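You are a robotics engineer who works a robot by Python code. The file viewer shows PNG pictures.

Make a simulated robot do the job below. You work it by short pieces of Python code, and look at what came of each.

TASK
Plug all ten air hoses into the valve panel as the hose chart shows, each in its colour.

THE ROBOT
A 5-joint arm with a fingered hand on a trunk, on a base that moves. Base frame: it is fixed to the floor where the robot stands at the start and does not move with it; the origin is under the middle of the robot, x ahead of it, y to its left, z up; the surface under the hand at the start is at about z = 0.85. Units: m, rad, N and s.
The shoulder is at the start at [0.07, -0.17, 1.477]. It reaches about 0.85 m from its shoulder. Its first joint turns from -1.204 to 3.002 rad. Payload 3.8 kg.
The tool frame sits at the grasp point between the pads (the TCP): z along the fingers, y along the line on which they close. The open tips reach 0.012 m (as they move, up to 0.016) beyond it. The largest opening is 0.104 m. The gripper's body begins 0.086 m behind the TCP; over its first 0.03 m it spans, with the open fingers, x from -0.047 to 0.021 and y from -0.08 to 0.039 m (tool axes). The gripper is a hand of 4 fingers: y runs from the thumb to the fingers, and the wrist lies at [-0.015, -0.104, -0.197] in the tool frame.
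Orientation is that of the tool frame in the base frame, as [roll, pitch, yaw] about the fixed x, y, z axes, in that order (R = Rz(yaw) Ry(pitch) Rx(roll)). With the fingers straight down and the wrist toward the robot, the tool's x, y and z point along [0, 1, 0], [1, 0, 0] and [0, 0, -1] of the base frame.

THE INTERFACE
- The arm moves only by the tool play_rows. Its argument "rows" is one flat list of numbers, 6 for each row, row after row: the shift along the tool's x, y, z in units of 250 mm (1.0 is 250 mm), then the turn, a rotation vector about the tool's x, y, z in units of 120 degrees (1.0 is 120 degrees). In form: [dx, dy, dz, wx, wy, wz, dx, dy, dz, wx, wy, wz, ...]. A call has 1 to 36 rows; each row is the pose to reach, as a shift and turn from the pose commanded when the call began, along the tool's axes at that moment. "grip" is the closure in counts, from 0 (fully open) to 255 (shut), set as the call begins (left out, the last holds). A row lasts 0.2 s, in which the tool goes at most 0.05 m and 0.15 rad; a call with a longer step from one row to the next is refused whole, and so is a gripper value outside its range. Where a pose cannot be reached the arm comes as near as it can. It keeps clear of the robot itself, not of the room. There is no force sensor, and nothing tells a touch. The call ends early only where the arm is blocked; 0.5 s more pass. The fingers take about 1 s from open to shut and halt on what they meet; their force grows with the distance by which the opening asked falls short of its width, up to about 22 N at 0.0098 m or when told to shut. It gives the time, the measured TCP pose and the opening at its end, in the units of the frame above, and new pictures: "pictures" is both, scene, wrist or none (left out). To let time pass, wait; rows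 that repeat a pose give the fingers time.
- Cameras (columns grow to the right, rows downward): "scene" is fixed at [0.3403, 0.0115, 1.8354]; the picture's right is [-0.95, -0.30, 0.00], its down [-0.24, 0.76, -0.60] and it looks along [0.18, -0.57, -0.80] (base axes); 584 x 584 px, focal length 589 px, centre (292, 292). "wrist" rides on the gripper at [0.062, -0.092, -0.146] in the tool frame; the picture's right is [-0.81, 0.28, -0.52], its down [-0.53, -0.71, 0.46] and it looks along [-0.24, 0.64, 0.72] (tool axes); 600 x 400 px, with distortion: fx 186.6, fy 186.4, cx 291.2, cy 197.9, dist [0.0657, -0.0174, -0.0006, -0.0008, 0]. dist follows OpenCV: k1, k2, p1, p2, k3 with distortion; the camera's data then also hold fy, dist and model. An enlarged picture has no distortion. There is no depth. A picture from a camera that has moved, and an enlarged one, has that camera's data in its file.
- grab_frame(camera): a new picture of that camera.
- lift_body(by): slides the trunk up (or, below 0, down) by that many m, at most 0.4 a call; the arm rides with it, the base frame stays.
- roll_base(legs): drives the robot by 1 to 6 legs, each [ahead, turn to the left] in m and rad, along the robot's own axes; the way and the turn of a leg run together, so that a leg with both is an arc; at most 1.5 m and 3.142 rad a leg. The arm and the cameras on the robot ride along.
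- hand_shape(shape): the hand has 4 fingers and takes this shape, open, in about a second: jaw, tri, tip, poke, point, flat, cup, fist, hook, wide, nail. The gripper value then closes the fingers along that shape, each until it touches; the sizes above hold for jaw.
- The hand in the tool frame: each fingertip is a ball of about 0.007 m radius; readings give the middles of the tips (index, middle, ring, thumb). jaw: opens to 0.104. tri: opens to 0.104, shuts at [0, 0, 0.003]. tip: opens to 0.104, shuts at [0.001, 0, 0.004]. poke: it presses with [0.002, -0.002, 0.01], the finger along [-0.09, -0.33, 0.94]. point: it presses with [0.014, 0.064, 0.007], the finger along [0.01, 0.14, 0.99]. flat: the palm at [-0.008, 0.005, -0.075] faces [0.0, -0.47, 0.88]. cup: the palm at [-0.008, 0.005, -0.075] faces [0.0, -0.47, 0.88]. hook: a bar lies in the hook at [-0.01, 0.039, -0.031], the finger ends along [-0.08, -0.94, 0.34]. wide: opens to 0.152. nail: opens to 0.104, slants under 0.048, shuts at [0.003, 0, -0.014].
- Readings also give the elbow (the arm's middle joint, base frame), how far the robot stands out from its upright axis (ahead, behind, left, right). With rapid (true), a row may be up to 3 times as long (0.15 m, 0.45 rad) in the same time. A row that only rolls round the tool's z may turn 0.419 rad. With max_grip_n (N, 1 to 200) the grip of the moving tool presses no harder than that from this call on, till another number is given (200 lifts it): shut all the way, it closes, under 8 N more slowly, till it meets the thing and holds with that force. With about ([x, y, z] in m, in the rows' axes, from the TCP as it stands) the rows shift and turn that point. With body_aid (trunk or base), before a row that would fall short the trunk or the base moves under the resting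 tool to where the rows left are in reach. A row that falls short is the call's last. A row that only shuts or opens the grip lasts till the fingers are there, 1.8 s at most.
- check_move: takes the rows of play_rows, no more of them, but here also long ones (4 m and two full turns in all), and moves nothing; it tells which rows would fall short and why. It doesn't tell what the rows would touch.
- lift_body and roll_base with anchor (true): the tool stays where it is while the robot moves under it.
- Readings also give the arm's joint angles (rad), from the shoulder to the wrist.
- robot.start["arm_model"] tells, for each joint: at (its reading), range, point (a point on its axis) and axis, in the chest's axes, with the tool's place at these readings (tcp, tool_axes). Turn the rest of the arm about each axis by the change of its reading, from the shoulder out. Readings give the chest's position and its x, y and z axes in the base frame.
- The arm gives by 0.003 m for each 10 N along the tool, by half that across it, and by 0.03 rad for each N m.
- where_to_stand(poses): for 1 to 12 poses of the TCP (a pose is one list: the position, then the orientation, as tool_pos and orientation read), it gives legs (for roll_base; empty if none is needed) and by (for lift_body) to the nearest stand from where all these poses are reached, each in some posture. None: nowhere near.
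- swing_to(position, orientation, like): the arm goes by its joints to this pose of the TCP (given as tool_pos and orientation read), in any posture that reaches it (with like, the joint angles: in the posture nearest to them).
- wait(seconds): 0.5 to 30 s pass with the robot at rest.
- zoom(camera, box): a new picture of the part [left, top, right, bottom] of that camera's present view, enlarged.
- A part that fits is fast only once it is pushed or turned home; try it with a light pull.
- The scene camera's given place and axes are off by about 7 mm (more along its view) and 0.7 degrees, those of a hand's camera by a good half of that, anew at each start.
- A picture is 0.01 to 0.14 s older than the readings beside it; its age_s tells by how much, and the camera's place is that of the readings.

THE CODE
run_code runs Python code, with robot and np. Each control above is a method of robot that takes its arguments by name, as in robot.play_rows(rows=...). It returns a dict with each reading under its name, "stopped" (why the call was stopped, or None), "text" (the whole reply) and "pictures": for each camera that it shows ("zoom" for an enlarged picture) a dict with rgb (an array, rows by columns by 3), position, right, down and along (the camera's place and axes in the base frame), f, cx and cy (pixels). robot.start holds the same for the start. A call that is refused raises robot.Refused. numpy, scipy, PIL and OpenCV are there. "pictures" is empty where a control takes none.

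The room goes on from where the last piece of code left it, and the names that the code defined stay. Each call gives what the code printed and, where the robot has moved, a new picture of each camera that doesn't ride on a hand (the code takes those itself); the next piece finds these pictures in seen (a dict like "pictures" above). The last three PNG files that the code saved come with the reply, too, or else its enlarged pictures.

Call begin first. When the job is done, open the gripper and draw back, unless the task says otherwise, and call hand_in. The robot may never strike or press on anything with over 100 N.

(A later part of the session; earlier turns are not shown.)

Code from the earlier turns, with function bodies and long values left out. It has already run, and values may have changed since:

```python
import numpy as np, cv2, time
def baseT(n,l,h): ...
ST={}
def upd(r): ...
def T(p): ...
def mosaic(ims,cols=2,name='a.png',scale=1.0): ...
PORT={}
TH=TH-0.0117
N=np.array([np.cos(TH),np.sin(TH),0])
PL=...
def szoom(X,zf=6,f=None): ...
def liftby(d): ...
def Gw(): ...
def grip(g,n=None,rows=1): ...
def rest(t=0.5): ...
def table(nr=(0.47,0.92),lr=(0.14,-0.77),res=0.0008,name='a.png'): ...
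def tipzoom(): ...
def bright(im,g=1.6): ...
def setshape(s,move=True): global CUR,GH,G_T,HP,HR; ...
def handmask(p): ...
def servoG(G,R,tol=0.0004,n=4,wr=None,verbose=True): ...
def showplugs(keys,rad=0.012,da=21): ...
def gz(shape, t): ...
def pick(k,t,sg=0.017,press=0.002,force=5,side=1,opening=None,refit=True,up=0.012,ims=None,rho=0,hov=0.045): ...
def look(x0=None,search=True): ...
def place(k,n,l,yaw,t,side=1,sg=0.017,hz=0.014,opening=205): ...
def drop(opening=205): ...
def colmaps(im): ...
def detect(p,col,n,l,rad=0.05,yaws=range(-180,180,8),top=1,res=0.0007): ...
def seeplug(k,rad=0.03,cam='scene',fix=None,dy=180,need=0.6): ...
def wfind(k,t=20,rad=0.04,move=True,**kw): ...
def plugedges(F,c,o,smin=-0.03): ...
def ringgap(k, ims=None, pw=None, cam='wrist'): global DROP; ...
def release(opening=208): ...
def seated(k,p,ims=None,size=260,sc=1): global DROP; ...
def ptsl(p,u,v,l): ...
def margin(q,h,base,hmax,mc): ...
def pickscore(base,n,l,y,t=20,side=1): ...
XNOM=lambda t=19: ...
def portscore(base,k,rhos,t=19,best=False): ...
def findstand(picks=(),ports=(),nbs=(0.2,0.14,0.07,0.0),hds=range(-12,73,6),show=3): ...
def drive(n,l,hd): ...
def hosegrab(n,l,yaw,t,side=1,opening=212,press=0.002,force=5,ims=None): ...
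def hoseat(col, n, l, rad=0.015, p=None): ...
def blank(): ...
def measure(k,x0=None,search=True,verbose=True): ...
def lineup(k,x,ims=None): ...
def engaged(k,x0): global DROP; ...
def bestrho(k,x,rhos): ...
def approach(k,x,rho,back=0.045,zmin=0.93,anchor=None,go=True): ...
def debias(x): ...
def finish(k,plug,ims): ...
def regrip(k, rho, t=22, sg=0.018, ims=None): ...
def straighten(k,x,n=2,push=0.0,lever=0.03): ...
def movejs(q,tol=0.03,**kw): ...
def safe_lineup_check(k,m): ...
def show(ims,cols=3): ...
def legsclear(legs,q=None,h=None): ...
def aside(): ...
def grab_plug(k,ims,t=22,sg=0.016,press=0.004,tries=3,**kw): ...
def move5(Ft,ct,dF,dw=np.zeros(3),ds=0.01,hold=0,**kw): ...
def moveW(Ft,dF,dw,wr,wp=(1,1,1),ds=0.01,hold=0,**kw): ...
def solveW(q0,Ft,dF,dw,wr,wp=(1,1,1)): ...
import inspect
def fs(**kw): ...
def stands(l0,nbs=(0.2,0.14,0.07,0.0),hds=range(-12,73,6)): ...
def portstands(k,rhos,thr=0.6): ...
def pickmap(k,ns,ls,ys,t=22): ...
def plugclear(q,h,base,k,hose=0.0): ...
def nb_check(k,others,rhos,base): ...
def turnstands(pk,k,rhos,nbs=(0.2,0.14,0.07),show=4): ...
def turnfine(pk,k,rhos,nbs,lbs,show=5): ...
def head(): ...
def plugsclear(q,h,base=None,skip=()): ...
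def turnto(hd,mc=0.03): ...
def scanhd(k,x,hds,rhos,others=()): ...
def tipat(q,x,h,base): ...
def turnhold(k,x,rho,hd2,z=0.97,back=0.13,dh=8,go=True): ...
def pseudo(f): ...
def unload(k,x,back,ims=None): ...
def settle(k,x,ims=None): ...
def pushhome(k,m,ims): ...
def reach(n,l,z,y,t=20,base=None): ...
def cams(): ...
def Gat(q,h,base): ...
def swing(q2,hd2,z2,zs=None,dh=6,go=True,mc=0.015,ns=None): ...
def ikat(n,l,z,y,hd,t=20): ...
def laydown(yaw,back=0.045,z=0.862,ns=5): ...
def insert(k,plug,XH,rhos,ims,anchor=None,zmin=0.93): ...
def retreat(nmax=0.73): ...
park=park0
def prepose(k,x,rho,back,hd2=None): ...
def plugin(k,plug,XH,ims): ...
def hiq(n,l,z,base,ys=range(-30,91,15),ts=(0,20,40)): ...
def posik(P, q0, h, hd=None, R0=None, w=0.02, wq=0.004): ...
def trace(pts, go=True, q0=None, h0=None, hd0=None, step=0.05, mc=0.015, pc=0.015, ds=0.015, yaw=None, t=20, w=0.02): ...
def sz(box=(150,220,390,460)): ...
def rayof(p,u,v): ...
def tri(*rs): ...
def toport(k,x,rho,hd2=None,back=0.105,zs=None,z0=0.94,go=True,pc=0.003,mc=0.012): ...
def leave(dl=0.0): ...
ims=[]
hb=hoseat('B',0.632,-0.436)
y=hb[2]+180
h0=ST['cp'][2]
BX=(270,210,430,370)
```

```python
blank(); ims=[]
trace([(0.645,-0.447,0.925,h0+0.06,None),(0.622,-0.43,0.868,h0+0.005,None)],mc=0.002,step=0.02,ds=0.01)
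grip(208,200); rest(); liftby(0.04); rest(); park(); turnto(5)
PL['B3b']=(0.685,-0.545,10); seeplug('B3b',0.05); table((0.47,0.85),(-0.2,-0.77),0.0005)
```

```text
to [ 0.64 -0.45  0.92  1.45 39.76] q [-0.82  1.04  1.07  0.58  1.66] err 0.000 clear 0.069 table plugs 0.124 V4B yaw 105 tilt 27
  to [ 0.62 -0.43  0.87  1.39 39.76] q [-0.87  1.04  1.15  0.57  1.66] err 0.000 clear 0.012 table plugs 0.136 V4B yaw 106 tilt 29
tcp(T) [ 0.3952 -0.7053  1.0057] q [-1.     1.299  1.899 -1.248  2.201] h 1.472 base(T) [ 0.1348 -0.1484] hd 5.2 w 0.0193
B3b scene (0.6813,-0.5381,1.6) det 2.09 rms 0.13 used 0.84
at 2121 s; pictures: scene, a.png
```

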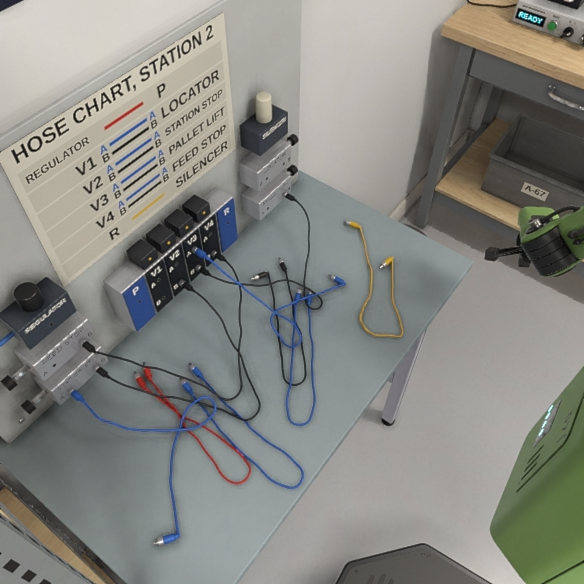

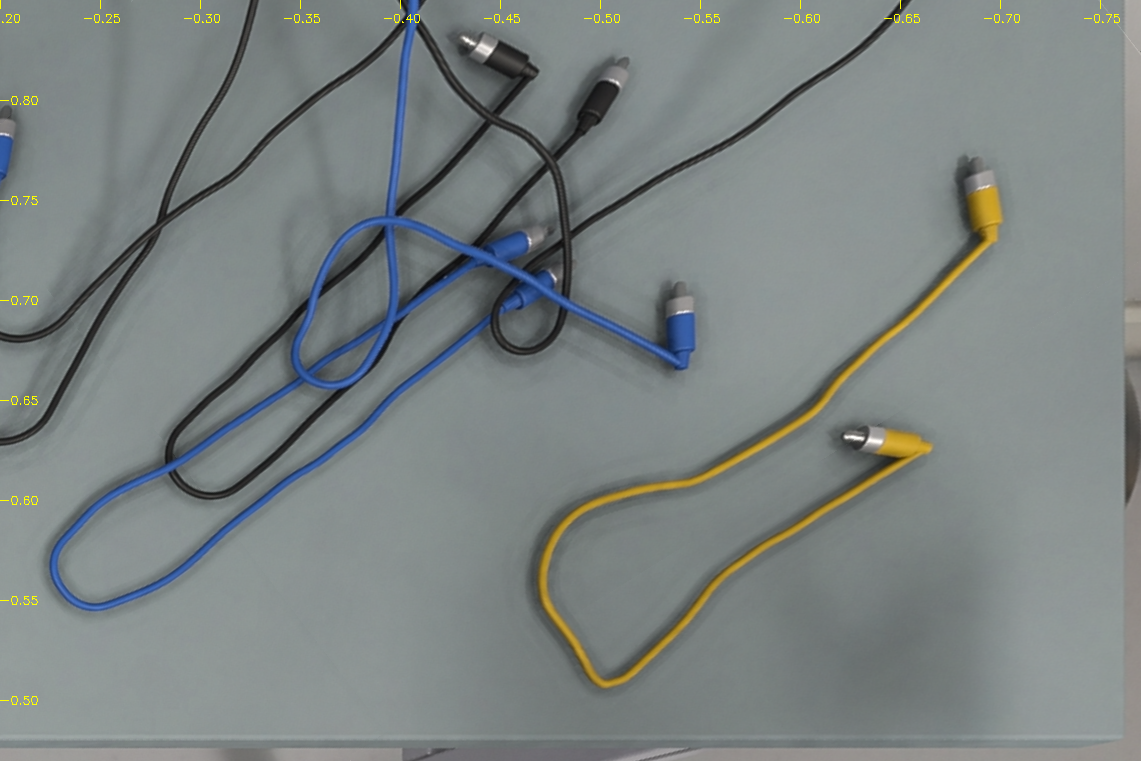

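```python
blank(); ims=[]
b=ST['base']
print([(hd,round(float(pickscore((b[0],b[1],TH+np.radians(hd)),*PL['B3b'][:3],22)),2)) for hd in range(15,40,3)])
scanhd('PLA',XNOM(21),range(21,34,3),(-10,-5,0),['PLB'])
turnto(27)
XH=grab_plug('B3b',ims,opening=204); show(ims)
scanhd('PLA',XH,[head()],(-10,-7,-5,-2,0),['PLB'])
```

```text
[(15, 1.0), (18, 1.0), (21, 1.0), (24, 0.98), (27, 0.62), (30, 0.29), (33, -0.01), (36, -0.27), (39, -0.51)]
24 0 [ 0.55  0.8   0.97 -1.36  1.73] 1.275 m 1.00 ('cylR', 0.022) [('PLB', 0.0028)]
27 -5 [ 0.46  0.88  1.06 -1.42  1.78] 1.255 m 1.00 ('isl', 0.018) [('PLB', 0.0046)]
27 0 [ 0.5   0.8   0.8  -1.18  1.81] 1.336 m 1.00 ('cylR', 0.022) [('PLB', 0.0028)]
30 -10 [ 0.37  0.95  1.12 -1.45  1.84] 1.243 m 1.00 ('isl', 0.008) [('PLB', 0.007)]
30 -5 [ 0.39  0.87  0.91 -1.25  1.87] 1.317 m 1.00 ('isl', 0.018) [('PLB', 0.0046)]
30 0 [ 0.48  0.81  0.63 -1.04  1.86] 1.373 m 0.71 ('cylR', 0.022) [('PLB', 0.0028)]
33 -10 [ 0.28  0.94  0.98 -1.31  1.94] 1.303 m 1.00 ('isl', 0.008) [('PLB', 0.007)]
33 -5 [ 0.36  0.87  0.76 -1.12  1.93] 1.357 m 1.00 ('isl', 0.018) [('PLB', 0.0046)]
33 0 [ 0.49  0.82  0.46 -0.91  1.88] 1.397 m 0.28 ('cylR', 0.022) [('PLB', 0.0028)]
tcp(T) [ 0.5832 -0.5712  1.0052] q [-1.     1.3    1.899 -1.248  2.203] h 1.471 base(T) [ 0.1335 -0.1493] hd 27.0 w 0.0193
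pick B3b [-0.26  0.76  1.35 -1.15  2.33] 1.402 ('table', 0.007) ('table', 0.052)
  refit [-0.1 -0.2] 0.1 rms 0.11 used 0.93
  err [  1.5  -1.2 -21. ] [-0.2 -0.   0.2] loc 5
  err [ -0.8  -0.8 -21.1] [ 0.  -0.6 -0.3] loc 5
  err [  0.4   0.8 -20.5] [ 0.1 -0.5  0.2] loc 5
  down [ 1.  -2.  -3.7] [[0.0029, 0.0174, -0.0133], [0.0033, -0.0169, -0.0158]]
  width 0.0081 0.006
  F [17.7 -5.  -6.4] pitch 21.5 side -8.8 grip at -15.7 off y -0.6 out -1.1 rms 0.07 used 0.80 sd [0.2 0.4 0.6 0.8 0.6]
  F [18.8 -5.5 -7.1] pitch 19.3 side -9.1 grip at -16.6 off y -0.9 out -1.5 rms 0.11 used 0.85 sd [0.2 0.4 0.6 0.8 0.6]
  poor grip, again
B3b wrist (0.6806,-0.5334,0.8) det 2.08 rms 0.16 used 0.93
pick B3b [-0.26  0.75  1.37 -1.18  2.34] 1.398 ('table', 0.007) ('table', 0.052)
  refit [-0.2  0.2] 0.9 rms 0.09 used 0.93
  err [  0.4   0.2 -20.9] [-0.3 -0.1  1. ] loc 5
  down [ 0.8 -1.4 -3.3] [[0.0028, 0.0172, -0.014], [0.003, -0.0166, -0.016]]
  width 0.0081 0.0064
  F [17.4 -4.6 -6. ] pitch 21.1 side -9.3 grip at -15.5 off y -0.1 out -0.5 rms 0.06 used 0.79 sd [0.2 0.4 0.6 0.8 0.6]
  F [18.  -5.1 -6. ] pitch 20.7 side -8.6 grip at -16.1 off y -0.7 out -0.6 rms 0.08 used 0.87 sd [0.2 0.4 0.5 0.8 0.5]
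  poor grip, again
B3b wrist (0.6797,-0.5277,1.2) det 2.09 rms 0.15 used 0.96
pick B3b [-0.27  0.76  1.41 -1.2   2.34] 1.394 ('table', 0.007) ('table', 0.052)
  refit [-0.2 -0.3] 0.6 rms 0.08 used 0.93
  err [  0.7   0.5 -20.3] [ 0.  -0.3  0.3] loc 5
  down [ 1.5 -3.1 -3.7] [[0.0025, 0.0174, -0.014], [0.0027, -0.0158, -0.0167]]
  width 0.0091 0.0068
  F [17.8 -4.1 -4.4] pitch 22.7 side -6.6 grip at -16.4 off y -0.2 out 0.4 rms 0.05 used 0.83 sd [0.2 0.4 0.6 0.7 0.5]
  F [18.3 -3.  -4.6] pitch 22.6 side -3.0 grip at -16.6 off y -0.1 out 0.0 rms 0.08 used 0.85 sd [0.2 0.4 0.6 0.7 0.5]
26.954757927200262 -5 [ 0.48  0.9   1.12 -1.5   1.82] 1.227 m 1.00 ('isl', 0.019) [('PLB', 0.0047)]
26.954757927200262 -2 [ 0.47  0.85  0.98 -1.35  1.86] 1.287 m 1.00 ('isl', 0.024) [('PLB', 0.0035)]
26.954757927200262 0 [ 0.48  0.81  0.87 -1.25  1.87] 1.319 m 1.00 ('cylR', 0.025) [('PLB', 0.0029)]
at 2172 s; pictures: scene, a.png
```

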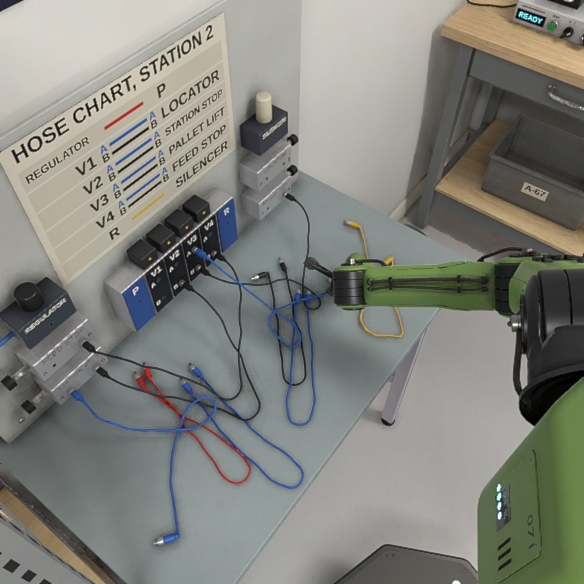

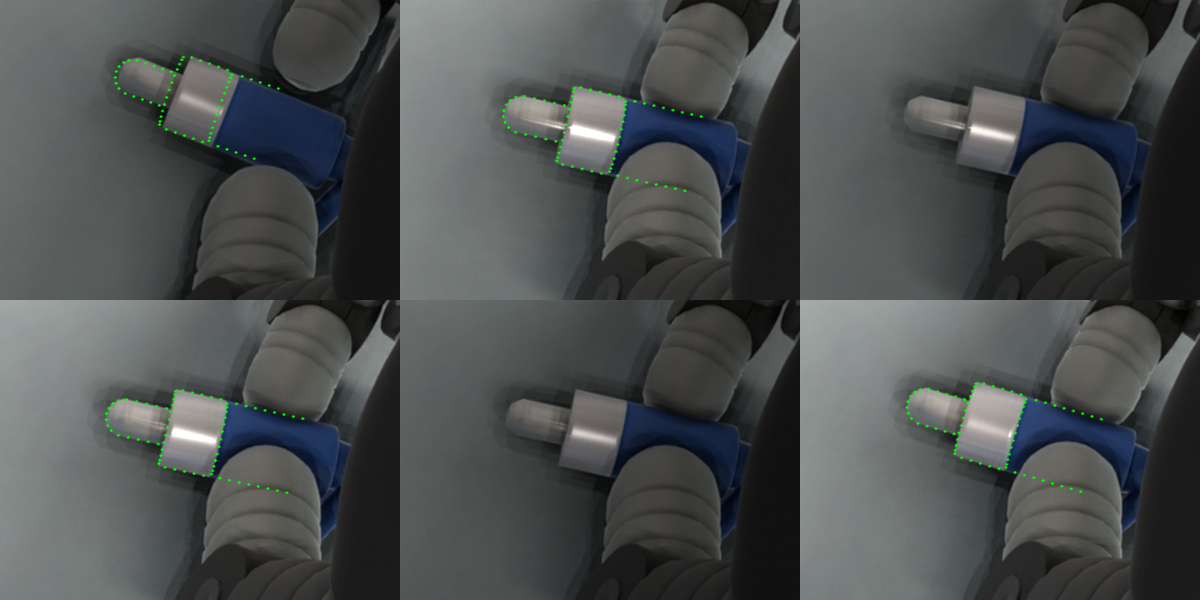

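```python
blank(); ims=[]
trace([(0.66,-0.55,0.93,1.46,None),(0.62,-0.60,1.08,1.48,None)],mc=0.002,ds=0.015,w=0.01)
XH,im=look(XH); mosaic([sz((170,170,410,410)),im])
```

```text
to [ 0.66 -0.55  0.93  1.46 26.95] q [-0.37  0.81  1.46 -1.21  2.4 ] err 0.000 clear 0.028 table plugs 0.151 PLB yaw 2 tilt 22
  to [ 0.62 -0.6   1.08  1.48 26.95] q [-0.76  1.18  1.85 -1.62  2.79] err 0.000 clear 0.079 table plugs 0.163 PLB yaw 9 tilt 34
  F [18.2 -2.6 -4.3] pitch 22.1 side -2.5 grip at -16.6 off y 0.2 out 0.5 rms 0.06 used 0.84 sd [0.2 0.4 0.6 0.7 0.5]
at 2185 s; pictures: scene, a.png
```

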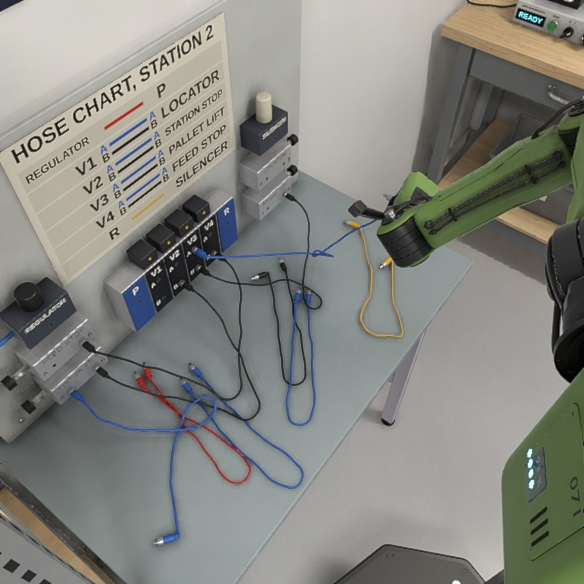

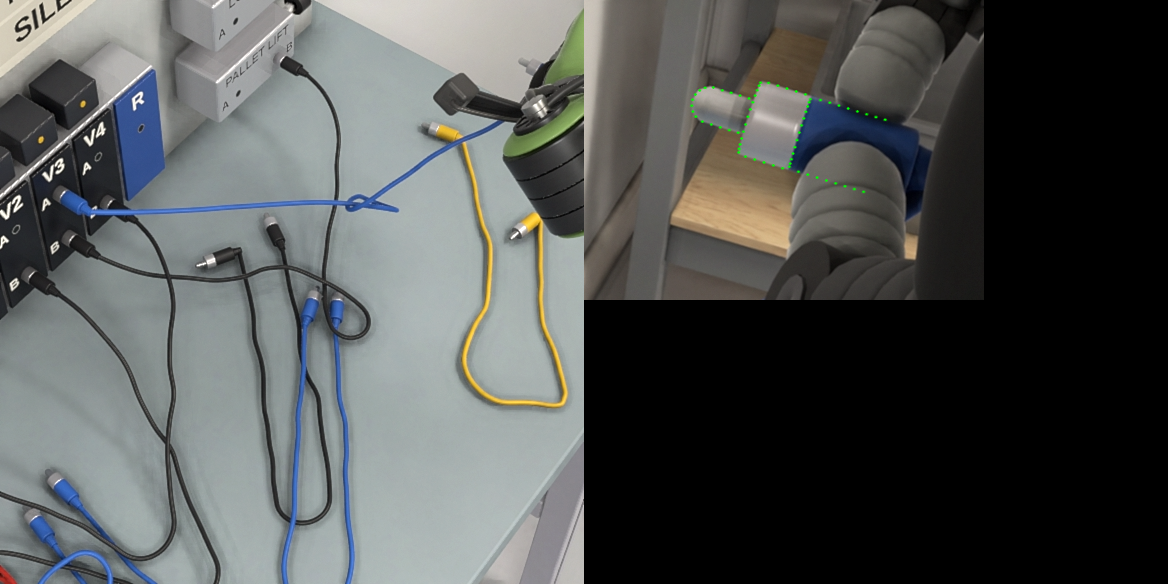

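```python
blank(); ims=[]
trace([(0.69,-0.545,1.03,1.48,None)],mc=0.002,ds=0.015,w=0.01)
ps=szoom(PORT['V3A']-0.012*N); print(seated('V3A',ps,ims))
mosaic([sz((170,170,410,410)),cams()[1],ims[0]])
```

```text
to [ 0.69 -0.55  1.03  1.48 26.95] q [-0.4   0.95  1.66 -1.4   2.46] err 0.000 clear 0.172 table plugs 0.173 PLB yaw 6 tilt 27
gap 0.01 off [0.1 0. ] ang [0.3 0.1] rms 0.21 used 0.94
at 2189 s; pictures: scene, a.png
```

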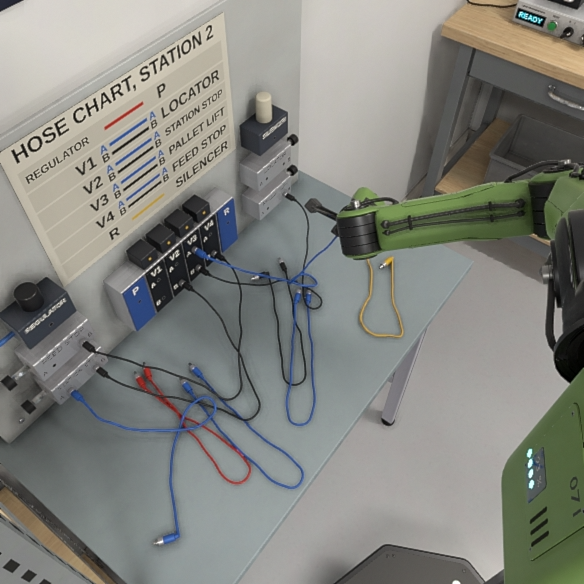

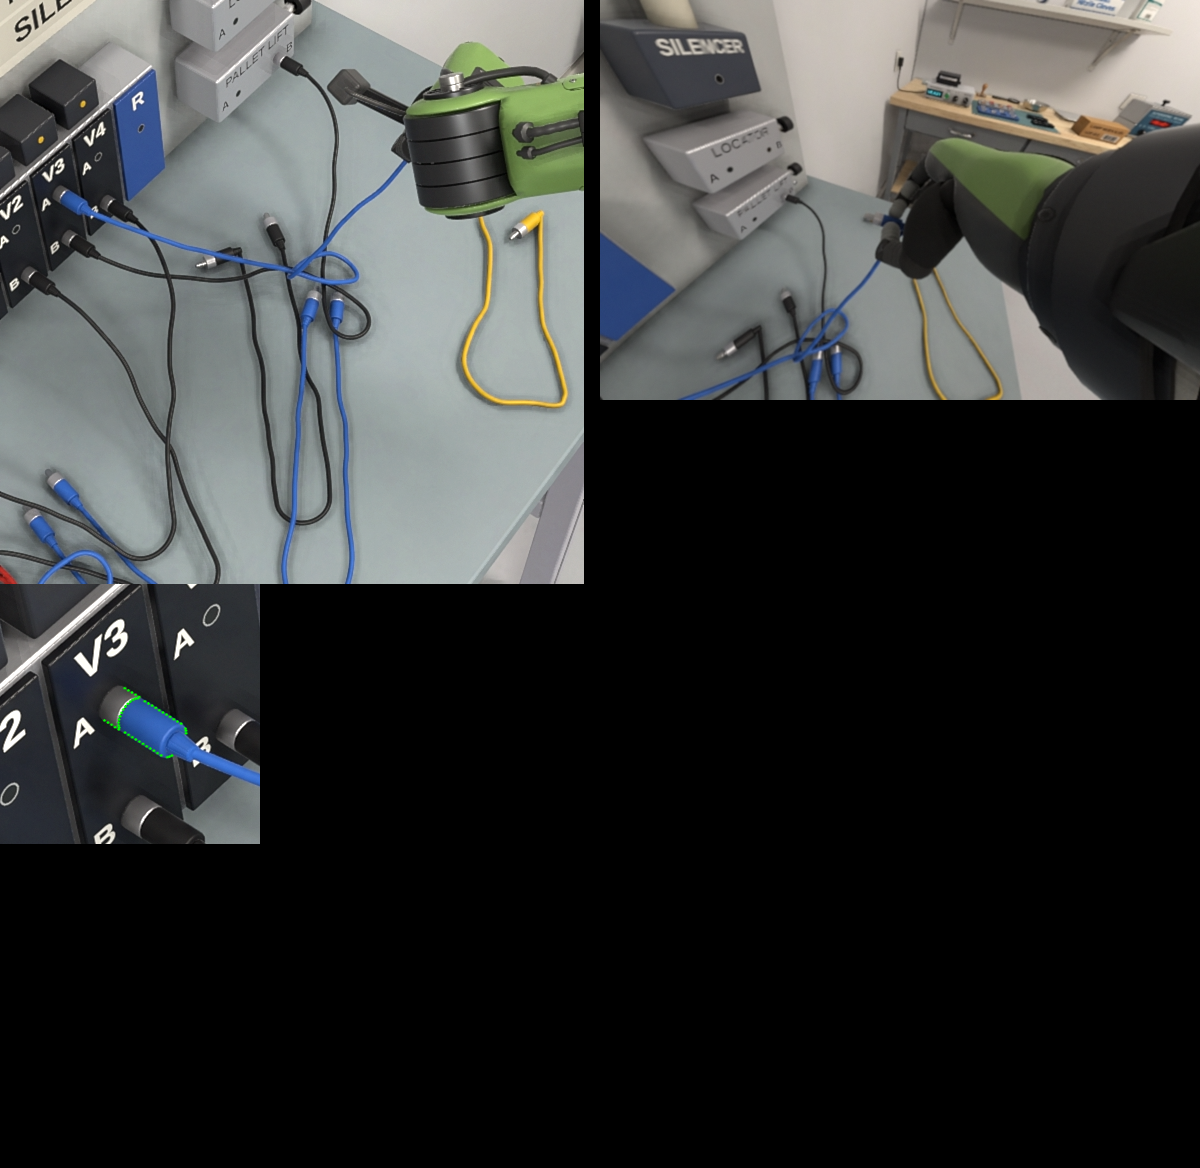

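```python
blank(); ims=[]
toport('PLA',XH,-2)
try: plugin('PLA','B3b',XH,ims)
finally: show(ims)
```

```text
toport PLA h 1.293 back 0.105 [ 0.22  0.89  1.25 -1.47  1.99]
  hd 27 h 1.388 clear 0.120 plugs 0.111 PLB G [ 0.69 -0.54  1.03] .. [ 0.73 -0.55  0.98]
  hd 27 h 1.293 clear 0.067 plugs 0.063 PLB G [ 0.73 -0.55  0.98] .. [ 0.76 -0.56  0.93]
tcp(T) [ 0.763  -0.5632  0.9154] q [-0.068  0.974  1.536 -1.609  2.166] h 1.292 base(T) [ 0.1338 -0.1482] hd 27.0 w 0.0056
 tip [-36.2  -0.5  -1.7] yaw -0.6 pit -0.3 | t 22.6 s -2.2 at -16.7 y 1.1 out 1.6 rms 0.07 u 0.79 w 5.6 | loc 13
 tip [-17.   -0.4  -0.3] yaw 0.1 pit 0.2 | t 22.2 s -2.4 at -16.7 y 1.1 out 1.6 rms 0.07 u 0.77 w 5.6 | loc 9
 tip [-8.7  0.  -0.3] yaw 0.1 pit -0.2 | t 22.5 s -2.3 at -16.7 y 1.1 out 1.6 rms 0.08 u 0.76 w 5.6 | loc 8
 tip [-4.4 -0.6  0.7] yaw 0.3 pit 0.3 | t 22.3 s -2.5 at -16.7 y 1.1 out 1.7 rms 0.09 u 0.80 w 5.6 | loc 9
 clearance when home ('cylR', 0.021)
 F [-5.5 -0.3 -0.5] yaw 0.1 pit -0.0 G [-20.7   0.6   1. ] | t 22.5 at -15.1 out 1.5 rms 0.06 u 0.69 w 4.3 | loc 5
 F [-3.6 -0.7 -0.2] yaw -0.2 pit -2.4 G [-16.8   0.3   2.8] | t 24.9 at -13.3 out 2.5 rms 0.07 u 0.67 w 4.8 | loc 4
 F [0.5 0.7 0.4] yaw 1.0 pit 2.1 G [-12.7   1.3   2.5] | t 20.3 at -13.1 out 2.6 rms 0.10 u 0.66 w 4.5 | loc 2
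   (np.float64(-0.25), 25.4, array([0.1, 0.3]))
 cmd 18.0 slip 1.6
   unload (np.float64(-0.24), 24.5, array([0.2, 0.3]))
   unload (np.float64(-0.47), 22.7, array([0.4, 0.9]))
   unloaded (np.float64(-0.37), 24.8, array([-0.1,  0.7]))
PLA seated: gap -0.10 off [0.  0.1] ang [-0.5 -0.6] rms 0.06 used 0.92 loc 12
at 2215 s; pictures: scene, a.png
```

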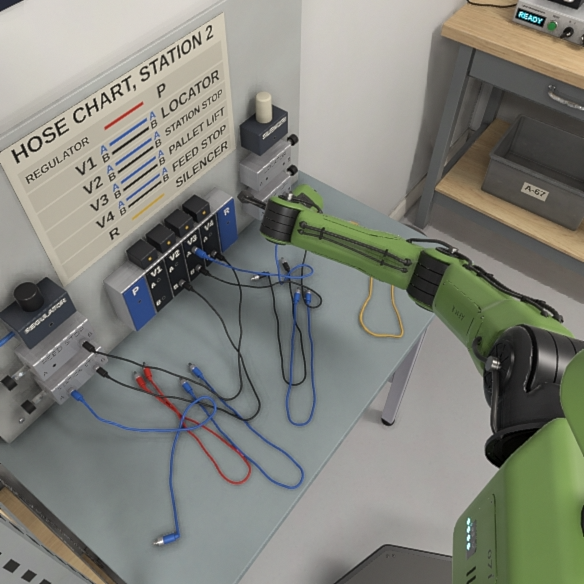

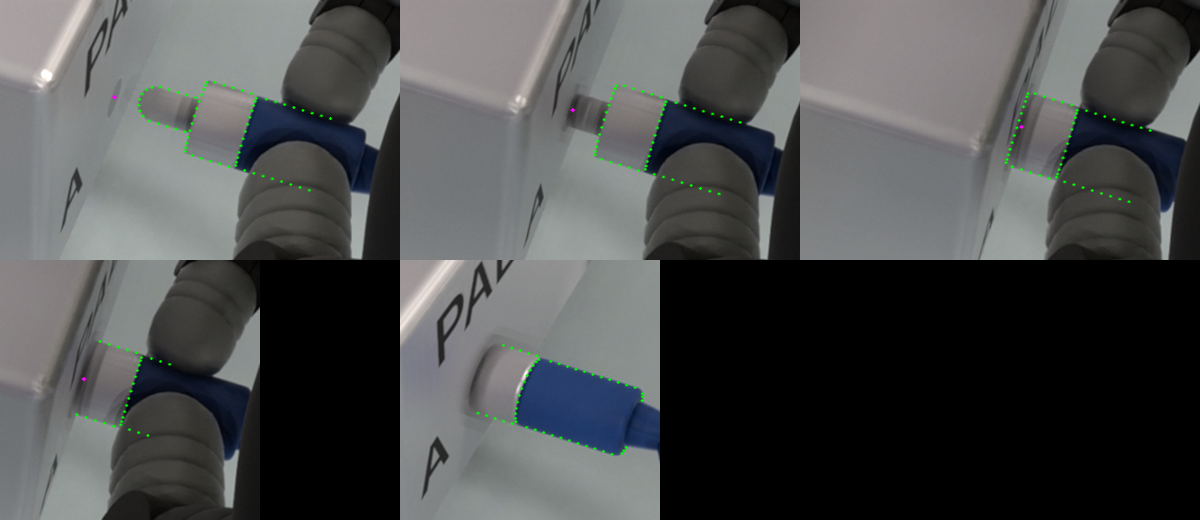

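```python
blank()
def leave(dl=0.0,dz=0.05):
    g=T(Gw()); trace([(0.73,g[1]+dl,g[2]+dz,min(1.48,ST['cp'][2]+dz),None)],mc=0.008,pc=-0.005,ds=0.02,w=0.01); park()
leave(); turnto(5); table()
```

```text
to [ 0.73 -0.56  1.    1.34 26.95] q [-0.07  0.99  1.62 -1.83  2.15] err 0.000 clear 0.052 cylR plugs 0.027 PLA yaw -1 tilt 26
tcp(T) [ 0.393  -0.7063  1.0008] q [-1.005  1.306  1.908 -1.255  2.203] h 1.465 base(T) [ 0.1323 -0.1495] hd 5.2 w 0.0185
at 2229 s; pictures: scene, a.png
```

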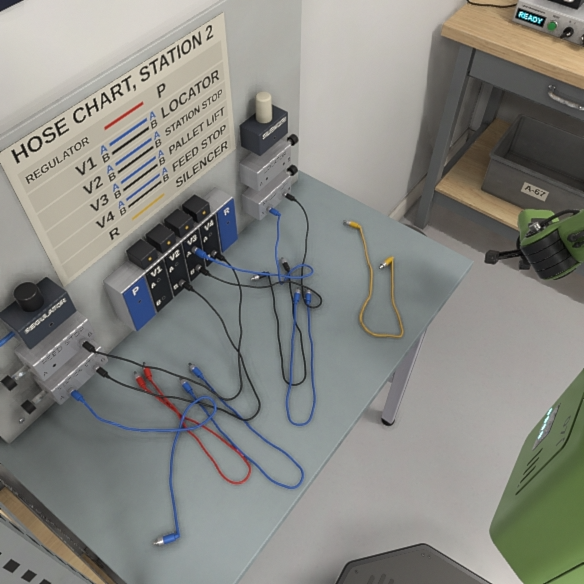

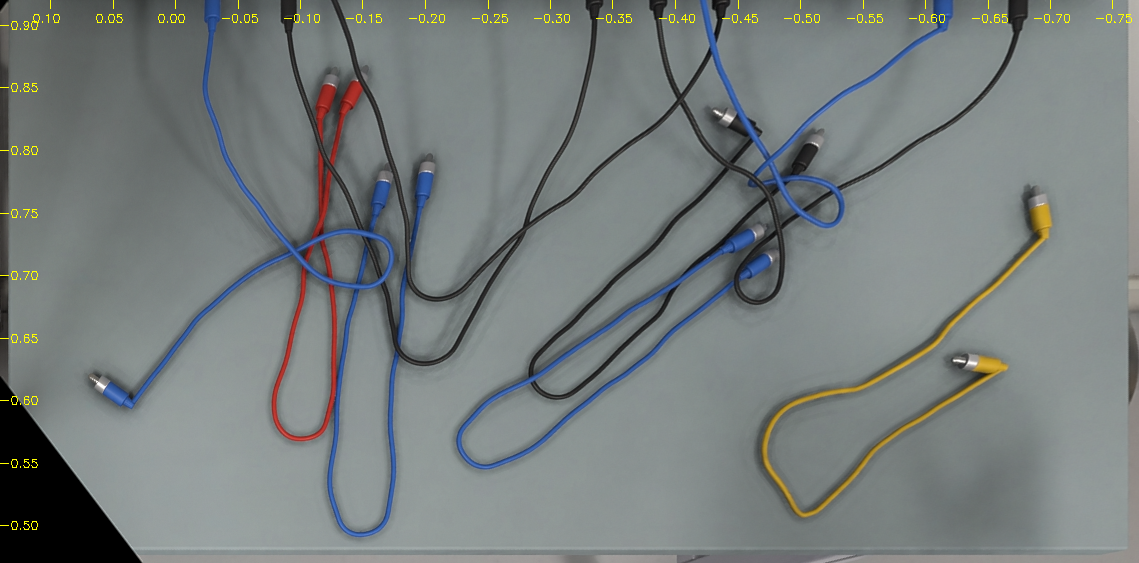

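```python
blank()
hk=hoseat('K',0.66,-0.32); print(hk)
for nb,lb in ((0.0,-0.3),(0.0,-0.4),(0.04,-0.25)):
    for y,t in ((120,28),(130,28),(-35,20)):
        print((nb,lb),y,[(hd,round(s,2)) for hd in range(6,80,6) for s in [float(pickscore(baseT(nb,lb,np.radians(hd)),hk[0],hk[1],y,t))] if s>0.2])
```

```text
(np.float64(0.6622290082677921), np.float64(-0.31786889921467254), -46.28637675557142)
(0.0, -0.3) 120 [(42, 0.73), (54, 1.0), (60, 1.0), (66, 1.0), (72, 1.0), (78, 0.51)]
(0.0, -0.3) 130 [(42, 0.3), (48, 1.0), (60, 1.0), (66, 1.0), (72, 1.0), (78, 0.58)]
(0.0, -0.3) -35 []
(0.0, -0.4) 120 [(48, 0.46), (54, 1.0), (66, 1.0), (72, 1.0), (78, 0.9)]
(0.0, -0.4) 130 [(54, 1.0), (66, 1.0), (72, 1.0), (78, 1.0)]
(0.0, -0.4) -35 []
(0.04, -0.25) 120 [(36, 0.94), (48, 1.0), (54, 1.0), (60, 1.0), (66, 0.89), (72, 0.49)]
(0.04, -0.25) 130 [(36, 0.56), (42, 1.0), (54, 0.99), (60, 1.0), (66, 1.0), (72, 0.92), (78, 0.31)]
(0.04, -0.25) -35 []
at 2229 s; pictures: a.png
```

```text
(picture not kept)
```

```python
blank(); ims=[]
drive(0.0,-0.3,45); turnto(60)
y=130; print(pickscore(ST['base'],hk[0],hk[1],y,28))
hosegrab(hk[0],hk[1],y,28,opening=216,ims=ims); grip(255,12); h0=ST['cp'][2]
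trace([(0.635,-0.29,0.89,h0+0.025,None)],mc=0.002,ds=0.012)
ims.append(bright(tipzoom()['rgb'][:300,50:450],1.3)); show(ims)
```

```text
legs [[0.0, 0.608], [-0.115, 0.0], [0.0, 0.349], [-0.088, 0.0], [0.0, -0.262]] 0.07811369916342611
tcp(T) [ 0.5596 -0.5606  1.0001] q [-1.002  1.302  1.904 -1.253  2.199] h 1.466 base(T) [ 0.0017 -0.2999] hd 45.1 w 0.0185
tcp(T) [ 0.6085 -0.4075  1.0008] q [-1.002  1.302  1.906 -1.255  2.199] h 1.466 base(T) [ 0.002  -0.3006] hd 60.1 w 0.0185
1.0
hose width 0.0
  to [ 0.64 -0.29  0.89  1.31 60.09] q [-0.85  1.39  1.23  0.57  1.97] err 0.000 clear 0.017 table plugs 0.095 V3B yaw 132 tilt 32
at 2256 s; pictures: scene, a.png
```

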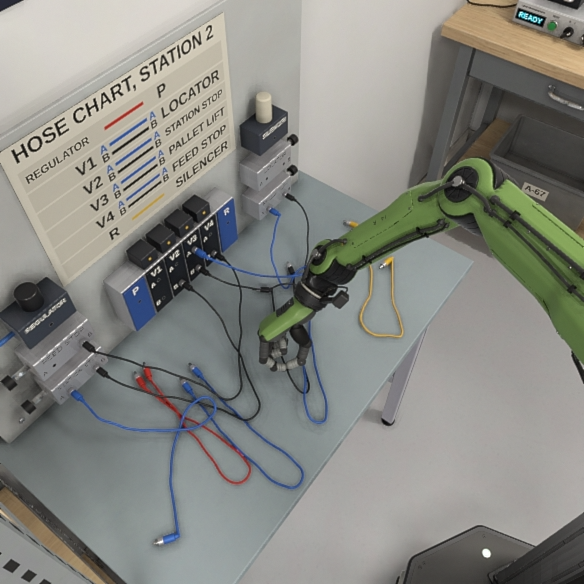

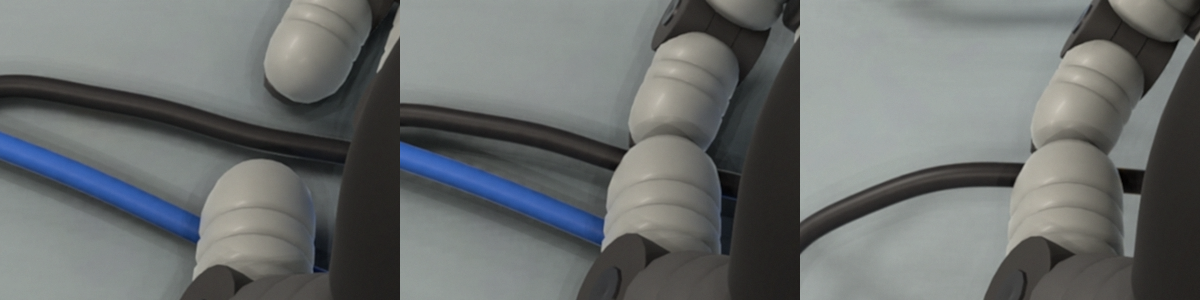

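```python
blank(); ims=[]
BX=(200,220,420,440)
trace([(0.565,-0.225,0.94,h0+0.07,None)],ds=0.012); ims.append(sz(BX))
trace([(0.50,-0.16,1.0,h0+0.13,None)],ds=0.012); ims.append(sz(BX)); mosaic(ims)
```

```text
to [ 0.56 -0.22  0.94  1.36 60.09] q [-0.86  1.42  1.5   0.43  2.  ] err 0.000 clear 0.050 table plugs 0.116 V2B yaw 136 tilt 37
  to [ 0.5  -0.16  1.    1.42 60.09] q [-0.79  1.27  1.85 -0.01  1.87] err 0.000 clear 0.103 table plugs 0.189 V3A yaw 135 tilt 35
at 2273 s; pictures: scene, a.png
```

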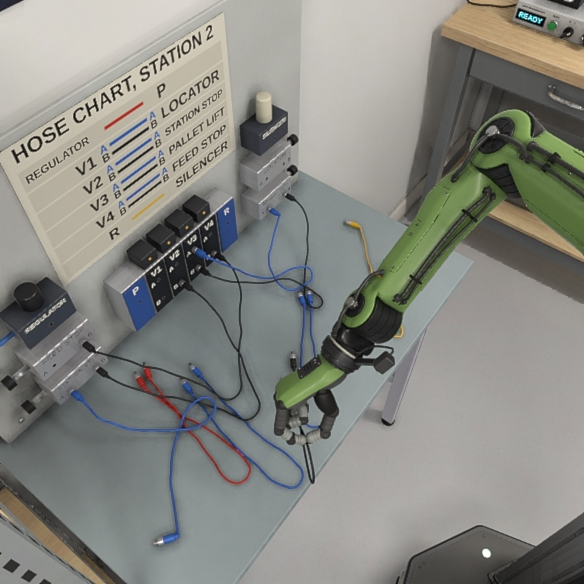

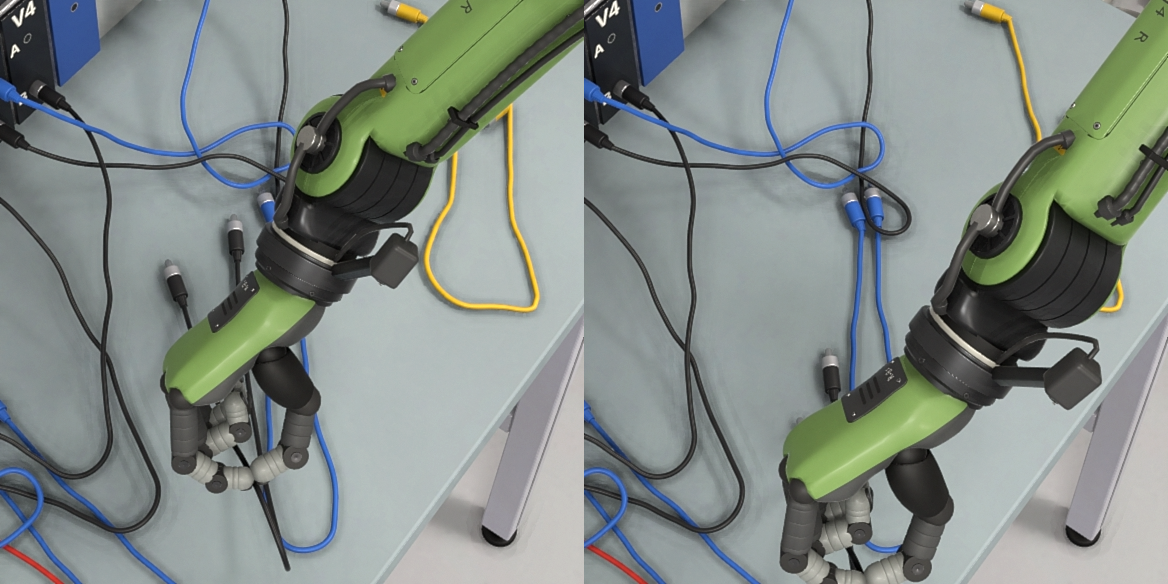

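```python
blank(); ims=[]
trace([(0.53,-0.19,1.12,1.48,55),(0.58,-0.24,1.26,1.48,45)],ds=0.014); trace([(0.66,-0.31,1.26,1.48,40)],ds=0.012); upd(robot.wait(seconds=1.0))
ps=robot.grab_frame(camera='scene')['pictures']['scene']; pw=robot.grab_frame(camera='wrist')['pictures']['wrist']
mosaic([ps['rgb'],pw['rgb']]); print(T(Gw()))
```

```text
to [ 0.53 -0.19  1.12  1.48 55.  ] q [-0.79  1.54  1.7   0.38  2.13] err 0.001 clear 0.164 table plugs 0.267 FDB yaw 137 tilt 43
  to [ 0.58 -0.24  1.26  1.48 45.  ] q [-0.6   1.76  1.56  0.79  2.43] err 0.000 clear 0.244 panel plugs 0.272 V3A yaw 136 tilt 53
  to [ 0.66 -0.31  1.26  1.48 40.  ] q [-0.62  1.84  1.45  0.63  2.47] err 0.000 clear 0.199 panel plugs 0.280 V3A yaw 121 tilt 43
[ 0.6603 -0.3111  1.2593]
at 2310 s; pictures: scene, a.png
```

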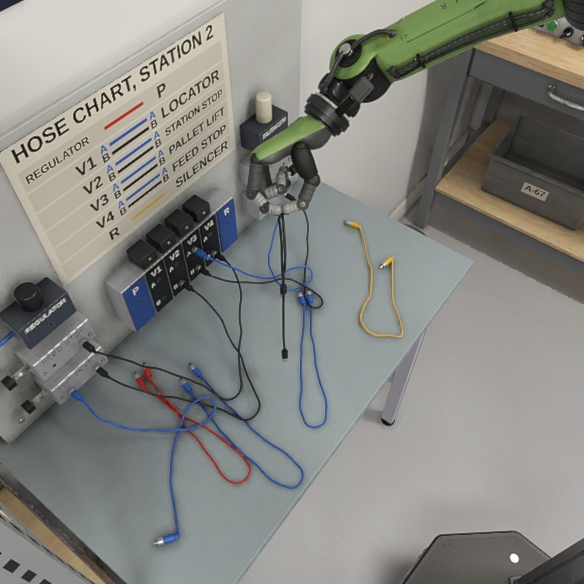

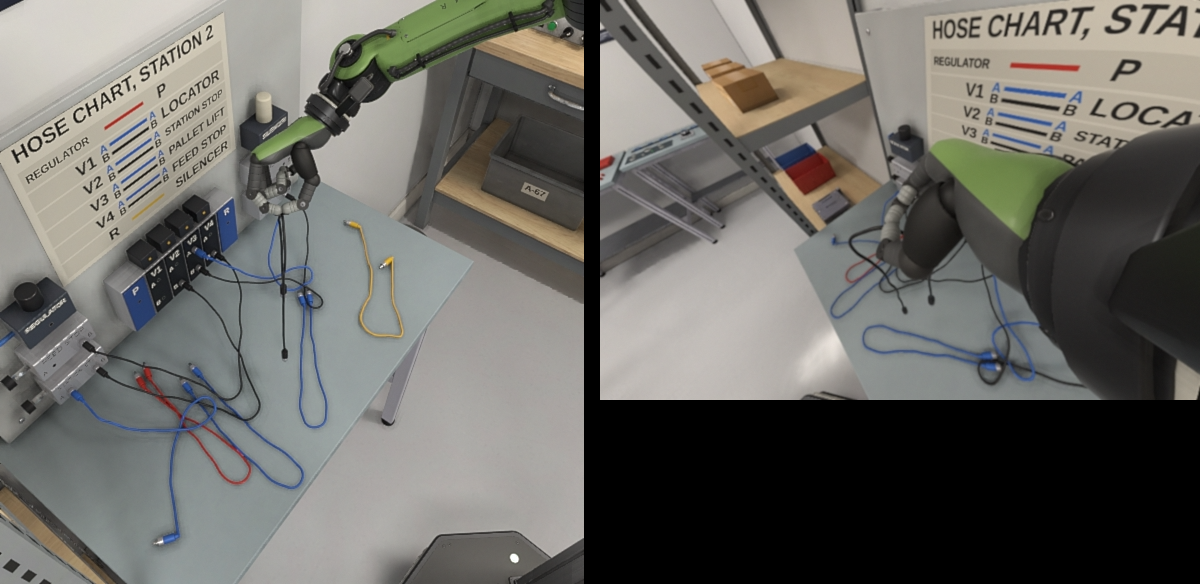

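```python
blank()
print(T(Gw()),tri(rayof(ps,284.5,354),rayof(pw,305,310)),tri(rayof(ps,283.5,289),rayof(pw,331,300)))
trace([(0.70,-0.345,1.24,1.48,40),(0.645,-0.44,1.125,1.48,40),(0.585,-0.535,1.01,1.44,36),(0.53,-0.63,0.88,1.34,32)],go=False)
```

```text
[ 0.6603 -0.3111  1.2593] (array([ 0.646, -0.286,  0.939]), np.float64(0.006)) (array([ 0.682, -0.332,  1.05 ]), np.float64(0.006))
  to [ 0.7  -0.34  1.24  1.48 40.  ] q [-0.68  1.85  1.37  0.53  2.47] err 0.000 clear 0.164 panel plugs 0.251 V3A yaw 115 tilt 36
  to [ 0.64 -0.44  1.12  1.48 40.  ] q [-0.79  1.57  1.3   0.58  2.17] err 0.000 clear 0.164 panel plugs 0.206 V3A yaw 114 tilt 35
  to [ 0.58 -0.54  1.01  1.44 36.  ] q [-0.82  1.36  1.29  0.49  1.96] err 0.000 clear 0.155 table plugs 0.206 V3A yaw 107 tilt 32
  to [ 0.53 -0.63  0.88  1.34 32.  ] q [-0.85  1.25  1.15  0.61  1.85] err 0.000 clear 0.024 table plugs 0.206 PLA yaw 102 tilt 30
at 2310 s; pictures: a.png
```

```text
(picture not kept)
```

```python
blank(); ims=[]
BX=(240,220,450,430)
trace([(0.675,-0.36,1.215,1.48,40),(0.61,-0.50,1.065,1.47,38)],ds=0.01,step=0.03); ims.append(sz(BX))
trace([(0.54,-0.655,0.895,1.35,32)],ds=0.01,step=0.03); ims.append(sz(BX)); mosaic(ims)
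```

```text
to [ 0.68 -0.36  1.22  1.48 40.  ] q [-0.69  1.77  1.37  0.6   2.38] err 0.000 clear 0.187 panel plugs 0.239 V3A yaw 118 tilt 39
  to [ 0.61 -0.5   1.06  1.47 38.  ] q [-0.81  1.42  1.28  0.54  2.02] err 0.000 clear 0.187 panel plugs 0.212 V3A yaw 111 tilt 33
  to [ 0.54 -0.66  0.9   1.35 32.  ] q [-0.82  1.25  1.06  0.66  1.84] err 0.000 clear 0.040 table plugs 0.200 PLA yaw 101 tilt 29
at 2354 s; pictures: scene, a.png
```

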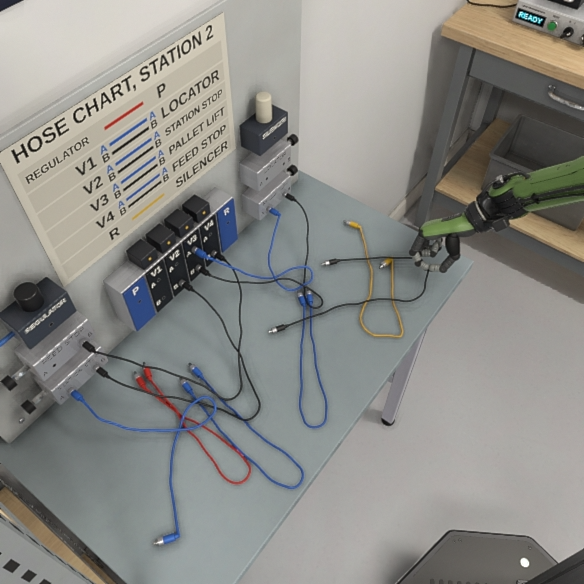

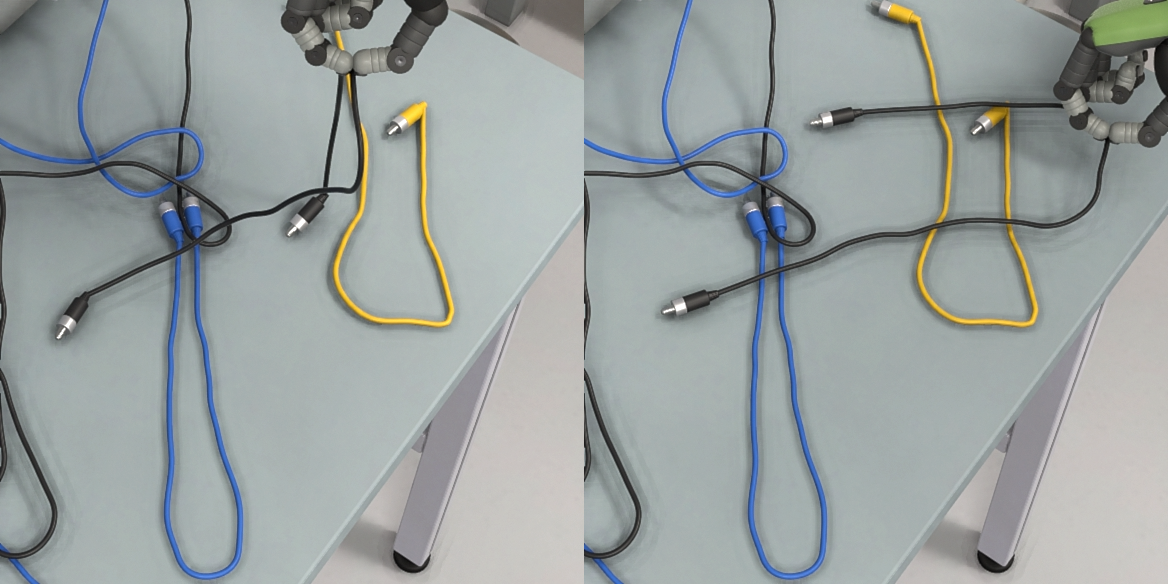

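```python
blank(); ims=[]
trace([(0.535,-0.668,0.867,1.322,32)],ds=0.01,mc=0.003)
grip(205,200); rest(); liftby(0.06); rest(); park(); turnto(8)
PL['K3a']=(0.72,-0.565,55); PL['K3b']=(0.70,-0.36,65)
for k in ('K3a','K3b'):
    try: seeplug(k,0.04)
    except Exception as e: print(k,repr(e))
table()
```

```text
to [ 0.54 -0.67  0.87  1.32 32.  ] q [-0.83  1.24  1.02  0.7   1.83] err 0.000 clear 0.012 table plugs 0.225 PLB yaw 101 tilt 29
tcp(T) [ 0.2845 -0.8488  1.0041] q [-0.972  1.272  1.888 -1.248  2.159] h 1.471 base(T) [ 0.0013 -0.3006] hd 7.4 w 0.0209
K3a scene (0.7354,-0.5917,64.0) det 1.77 rms 0.13 used 0.77
K3b scene (0.7016,-0.3811,61.0) det 1.91 rms 0.15 used 0.82
at 2369 s; pictures: scene, a.png
```

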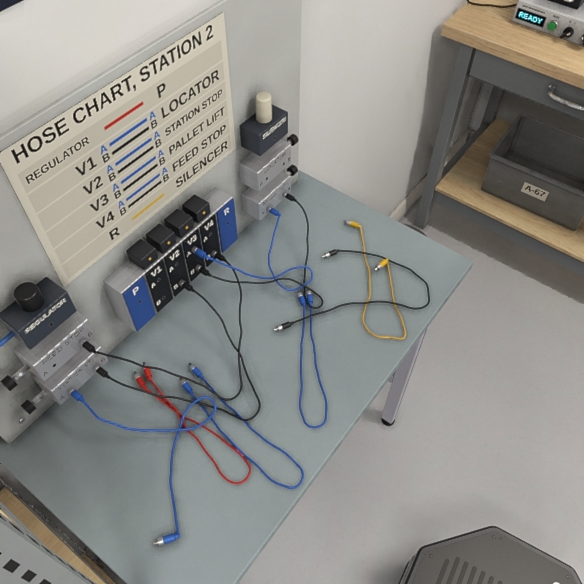

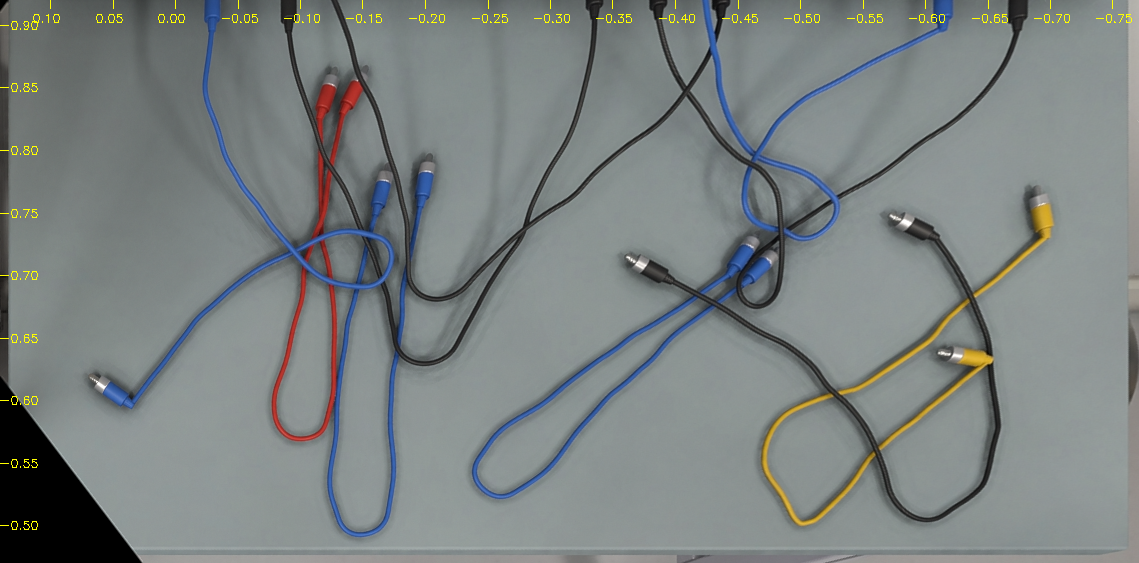

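```python
blank(); ims=[]
r=findstand(picks=[(*PL['K3a'][:3],22)],ports=[('LOB',(-10,-5,0))],show=6)
drive(*r[1][1:])
b=ST['base']; print([(hd,round(float(pickscore((b[0],b[1],TH+np.radians(hd)),*PL['K3a'][:3],22)),2)) for hd in (head()-3,head(),head()+3)])
scanhd('LOB',XNOM(21),[head()-3,head(),head()+3],(-10,-5,0,5))
XH=grab_plug('K3a',ims,opening=204); show(ims)
scanhd('LOB',XH,[head()],(-12,-10,-7,-5,-2,0))
```

```text
current -1.00 of 89 [(0.96, 0.07, -0.31, 42), (1.0, 0.14, -0.23, 30), (0.9, 0.07, -0.27, 42), (0.84, 0.2, -0.27, 24), (0.46, 0.14, -0.31, 30), (-0.01, 0.2, -0.19, 18)]
legs [[0.0, -0.265], [0.069, 0.0], [0.0, 0.87]] 0.127778303449909
tcp(T) [ 0.6078 -0.6112  1.0018] q [-0.969  1.269  1.887 -1.248  2.154] h 1.472 base(T) [ 0.0682 -0.3107] hd 41.1 w 0.0209
[(np.float64(38.05240109522262), 0.86), (np.float64(41.05240109522262), 0.96), (np.float64(44.05240109522262), 1.0)]
38.05240109522262 0 [ 0.82  1.02  1.04 -1.74  1.62] 1.173 m 0.53 ('sil', 0.022) []
38.05240109522262 0 [ 0.59  0.88  0.78 -1.35  1.86] 1.362 m 1.00 ('sil', 0.022) []
38.05240109522262 5 [ 0.68  0.83  0.48 -1.1   1.85] 1.421 m 0.33 ('sil', 0.022) []
41.05240109522262 -5 [ 0.75  1.1   1.08 -1.77  1.63] 1.155 m 0.44 ('sil', 0.022) []
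41.05240109522262 -5 [ 0.5   0.94  0.85 -1.4   1.9 ] 1.349 m 1.00 ('sil', 0.022) []
41.05240109522262 0 [ 0.56  0.88  0.59 -1.18  1.91] 1.412 m 0.61 ('sil', 0.022) []
44.05240109522262 -10 [ 0.4   1.    0.88 -1.43  1.95] 1.342 m 1.00 ('sil', 0.022) []
44.05240109522262 -5 [ 0.46  0.93  0.67 -1.23  1.97] 1.401 m 0.80 ('sil', 0.022) []
pick K3a [-0.87  1.37  1.36 -0.25  2.5 ] 1.307 ('table', 0.007) ('table', 0.052)
  refit [ 0.  -0.1] -0.5 rms 0.06 used 0.81
  err [  0.1  -0.6 -21.3] [-0.   0.2 -0.4] loc 5
  down [ 0.1 -0.8 -3.2] [[0.0024, 0.0165, -0.0141], [0.0024, -0.0186, -0.0146]]
  width 0.009 0.0071
  F [18.6 -2.7 -6.1] pitch 23.3 side -2.2 grip at -16.3 off y -0.1 out -1.6 rms 0.06 used 0.79 sd [0.2 0.4 0.6 0.9 0.6]
  F [18.4 -2.8 -5.6] pitch 22.3 side -2.1 grip at -16.3 off y -0.2 out -0.9 rms 0.06 used 0.79 sd [0.2 0.4 0.6 0.8 0.6]
40.996064205833264 -7 [ 0.65  1.09  1.11 -1.74  1.74] 1.181 m 0.53 ('sil', 0.025) []
40.996064205833264 -7 [ 0.49  0.99  0.98 -1.53  1.91] 1.3 m 1.00 ('sil', 0.025) []
40.996064205833264 -5 [ 0.73  1.1   1.1  -1.78  1.68] 1.155 m 0.41 ('sil', 0.025) []
40.996064205833264 -5 [ 0.48  0.95  0.88 -1.43  1.95] 1.341 m 1.00 ('sil', 0.025) []
40.996064205833264 -2 [ 0.51  0.9   0.74 -1.29  1.97] 1.385 m 0.96 ('sil', 0.025) []
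40.996064205833264 0 [ 0.54  0.88  0.63 -1.21  1.97] 1.408 m 0.71 ('sil', 0.025) []
at 2387 s; pictures: scene, a.png
```

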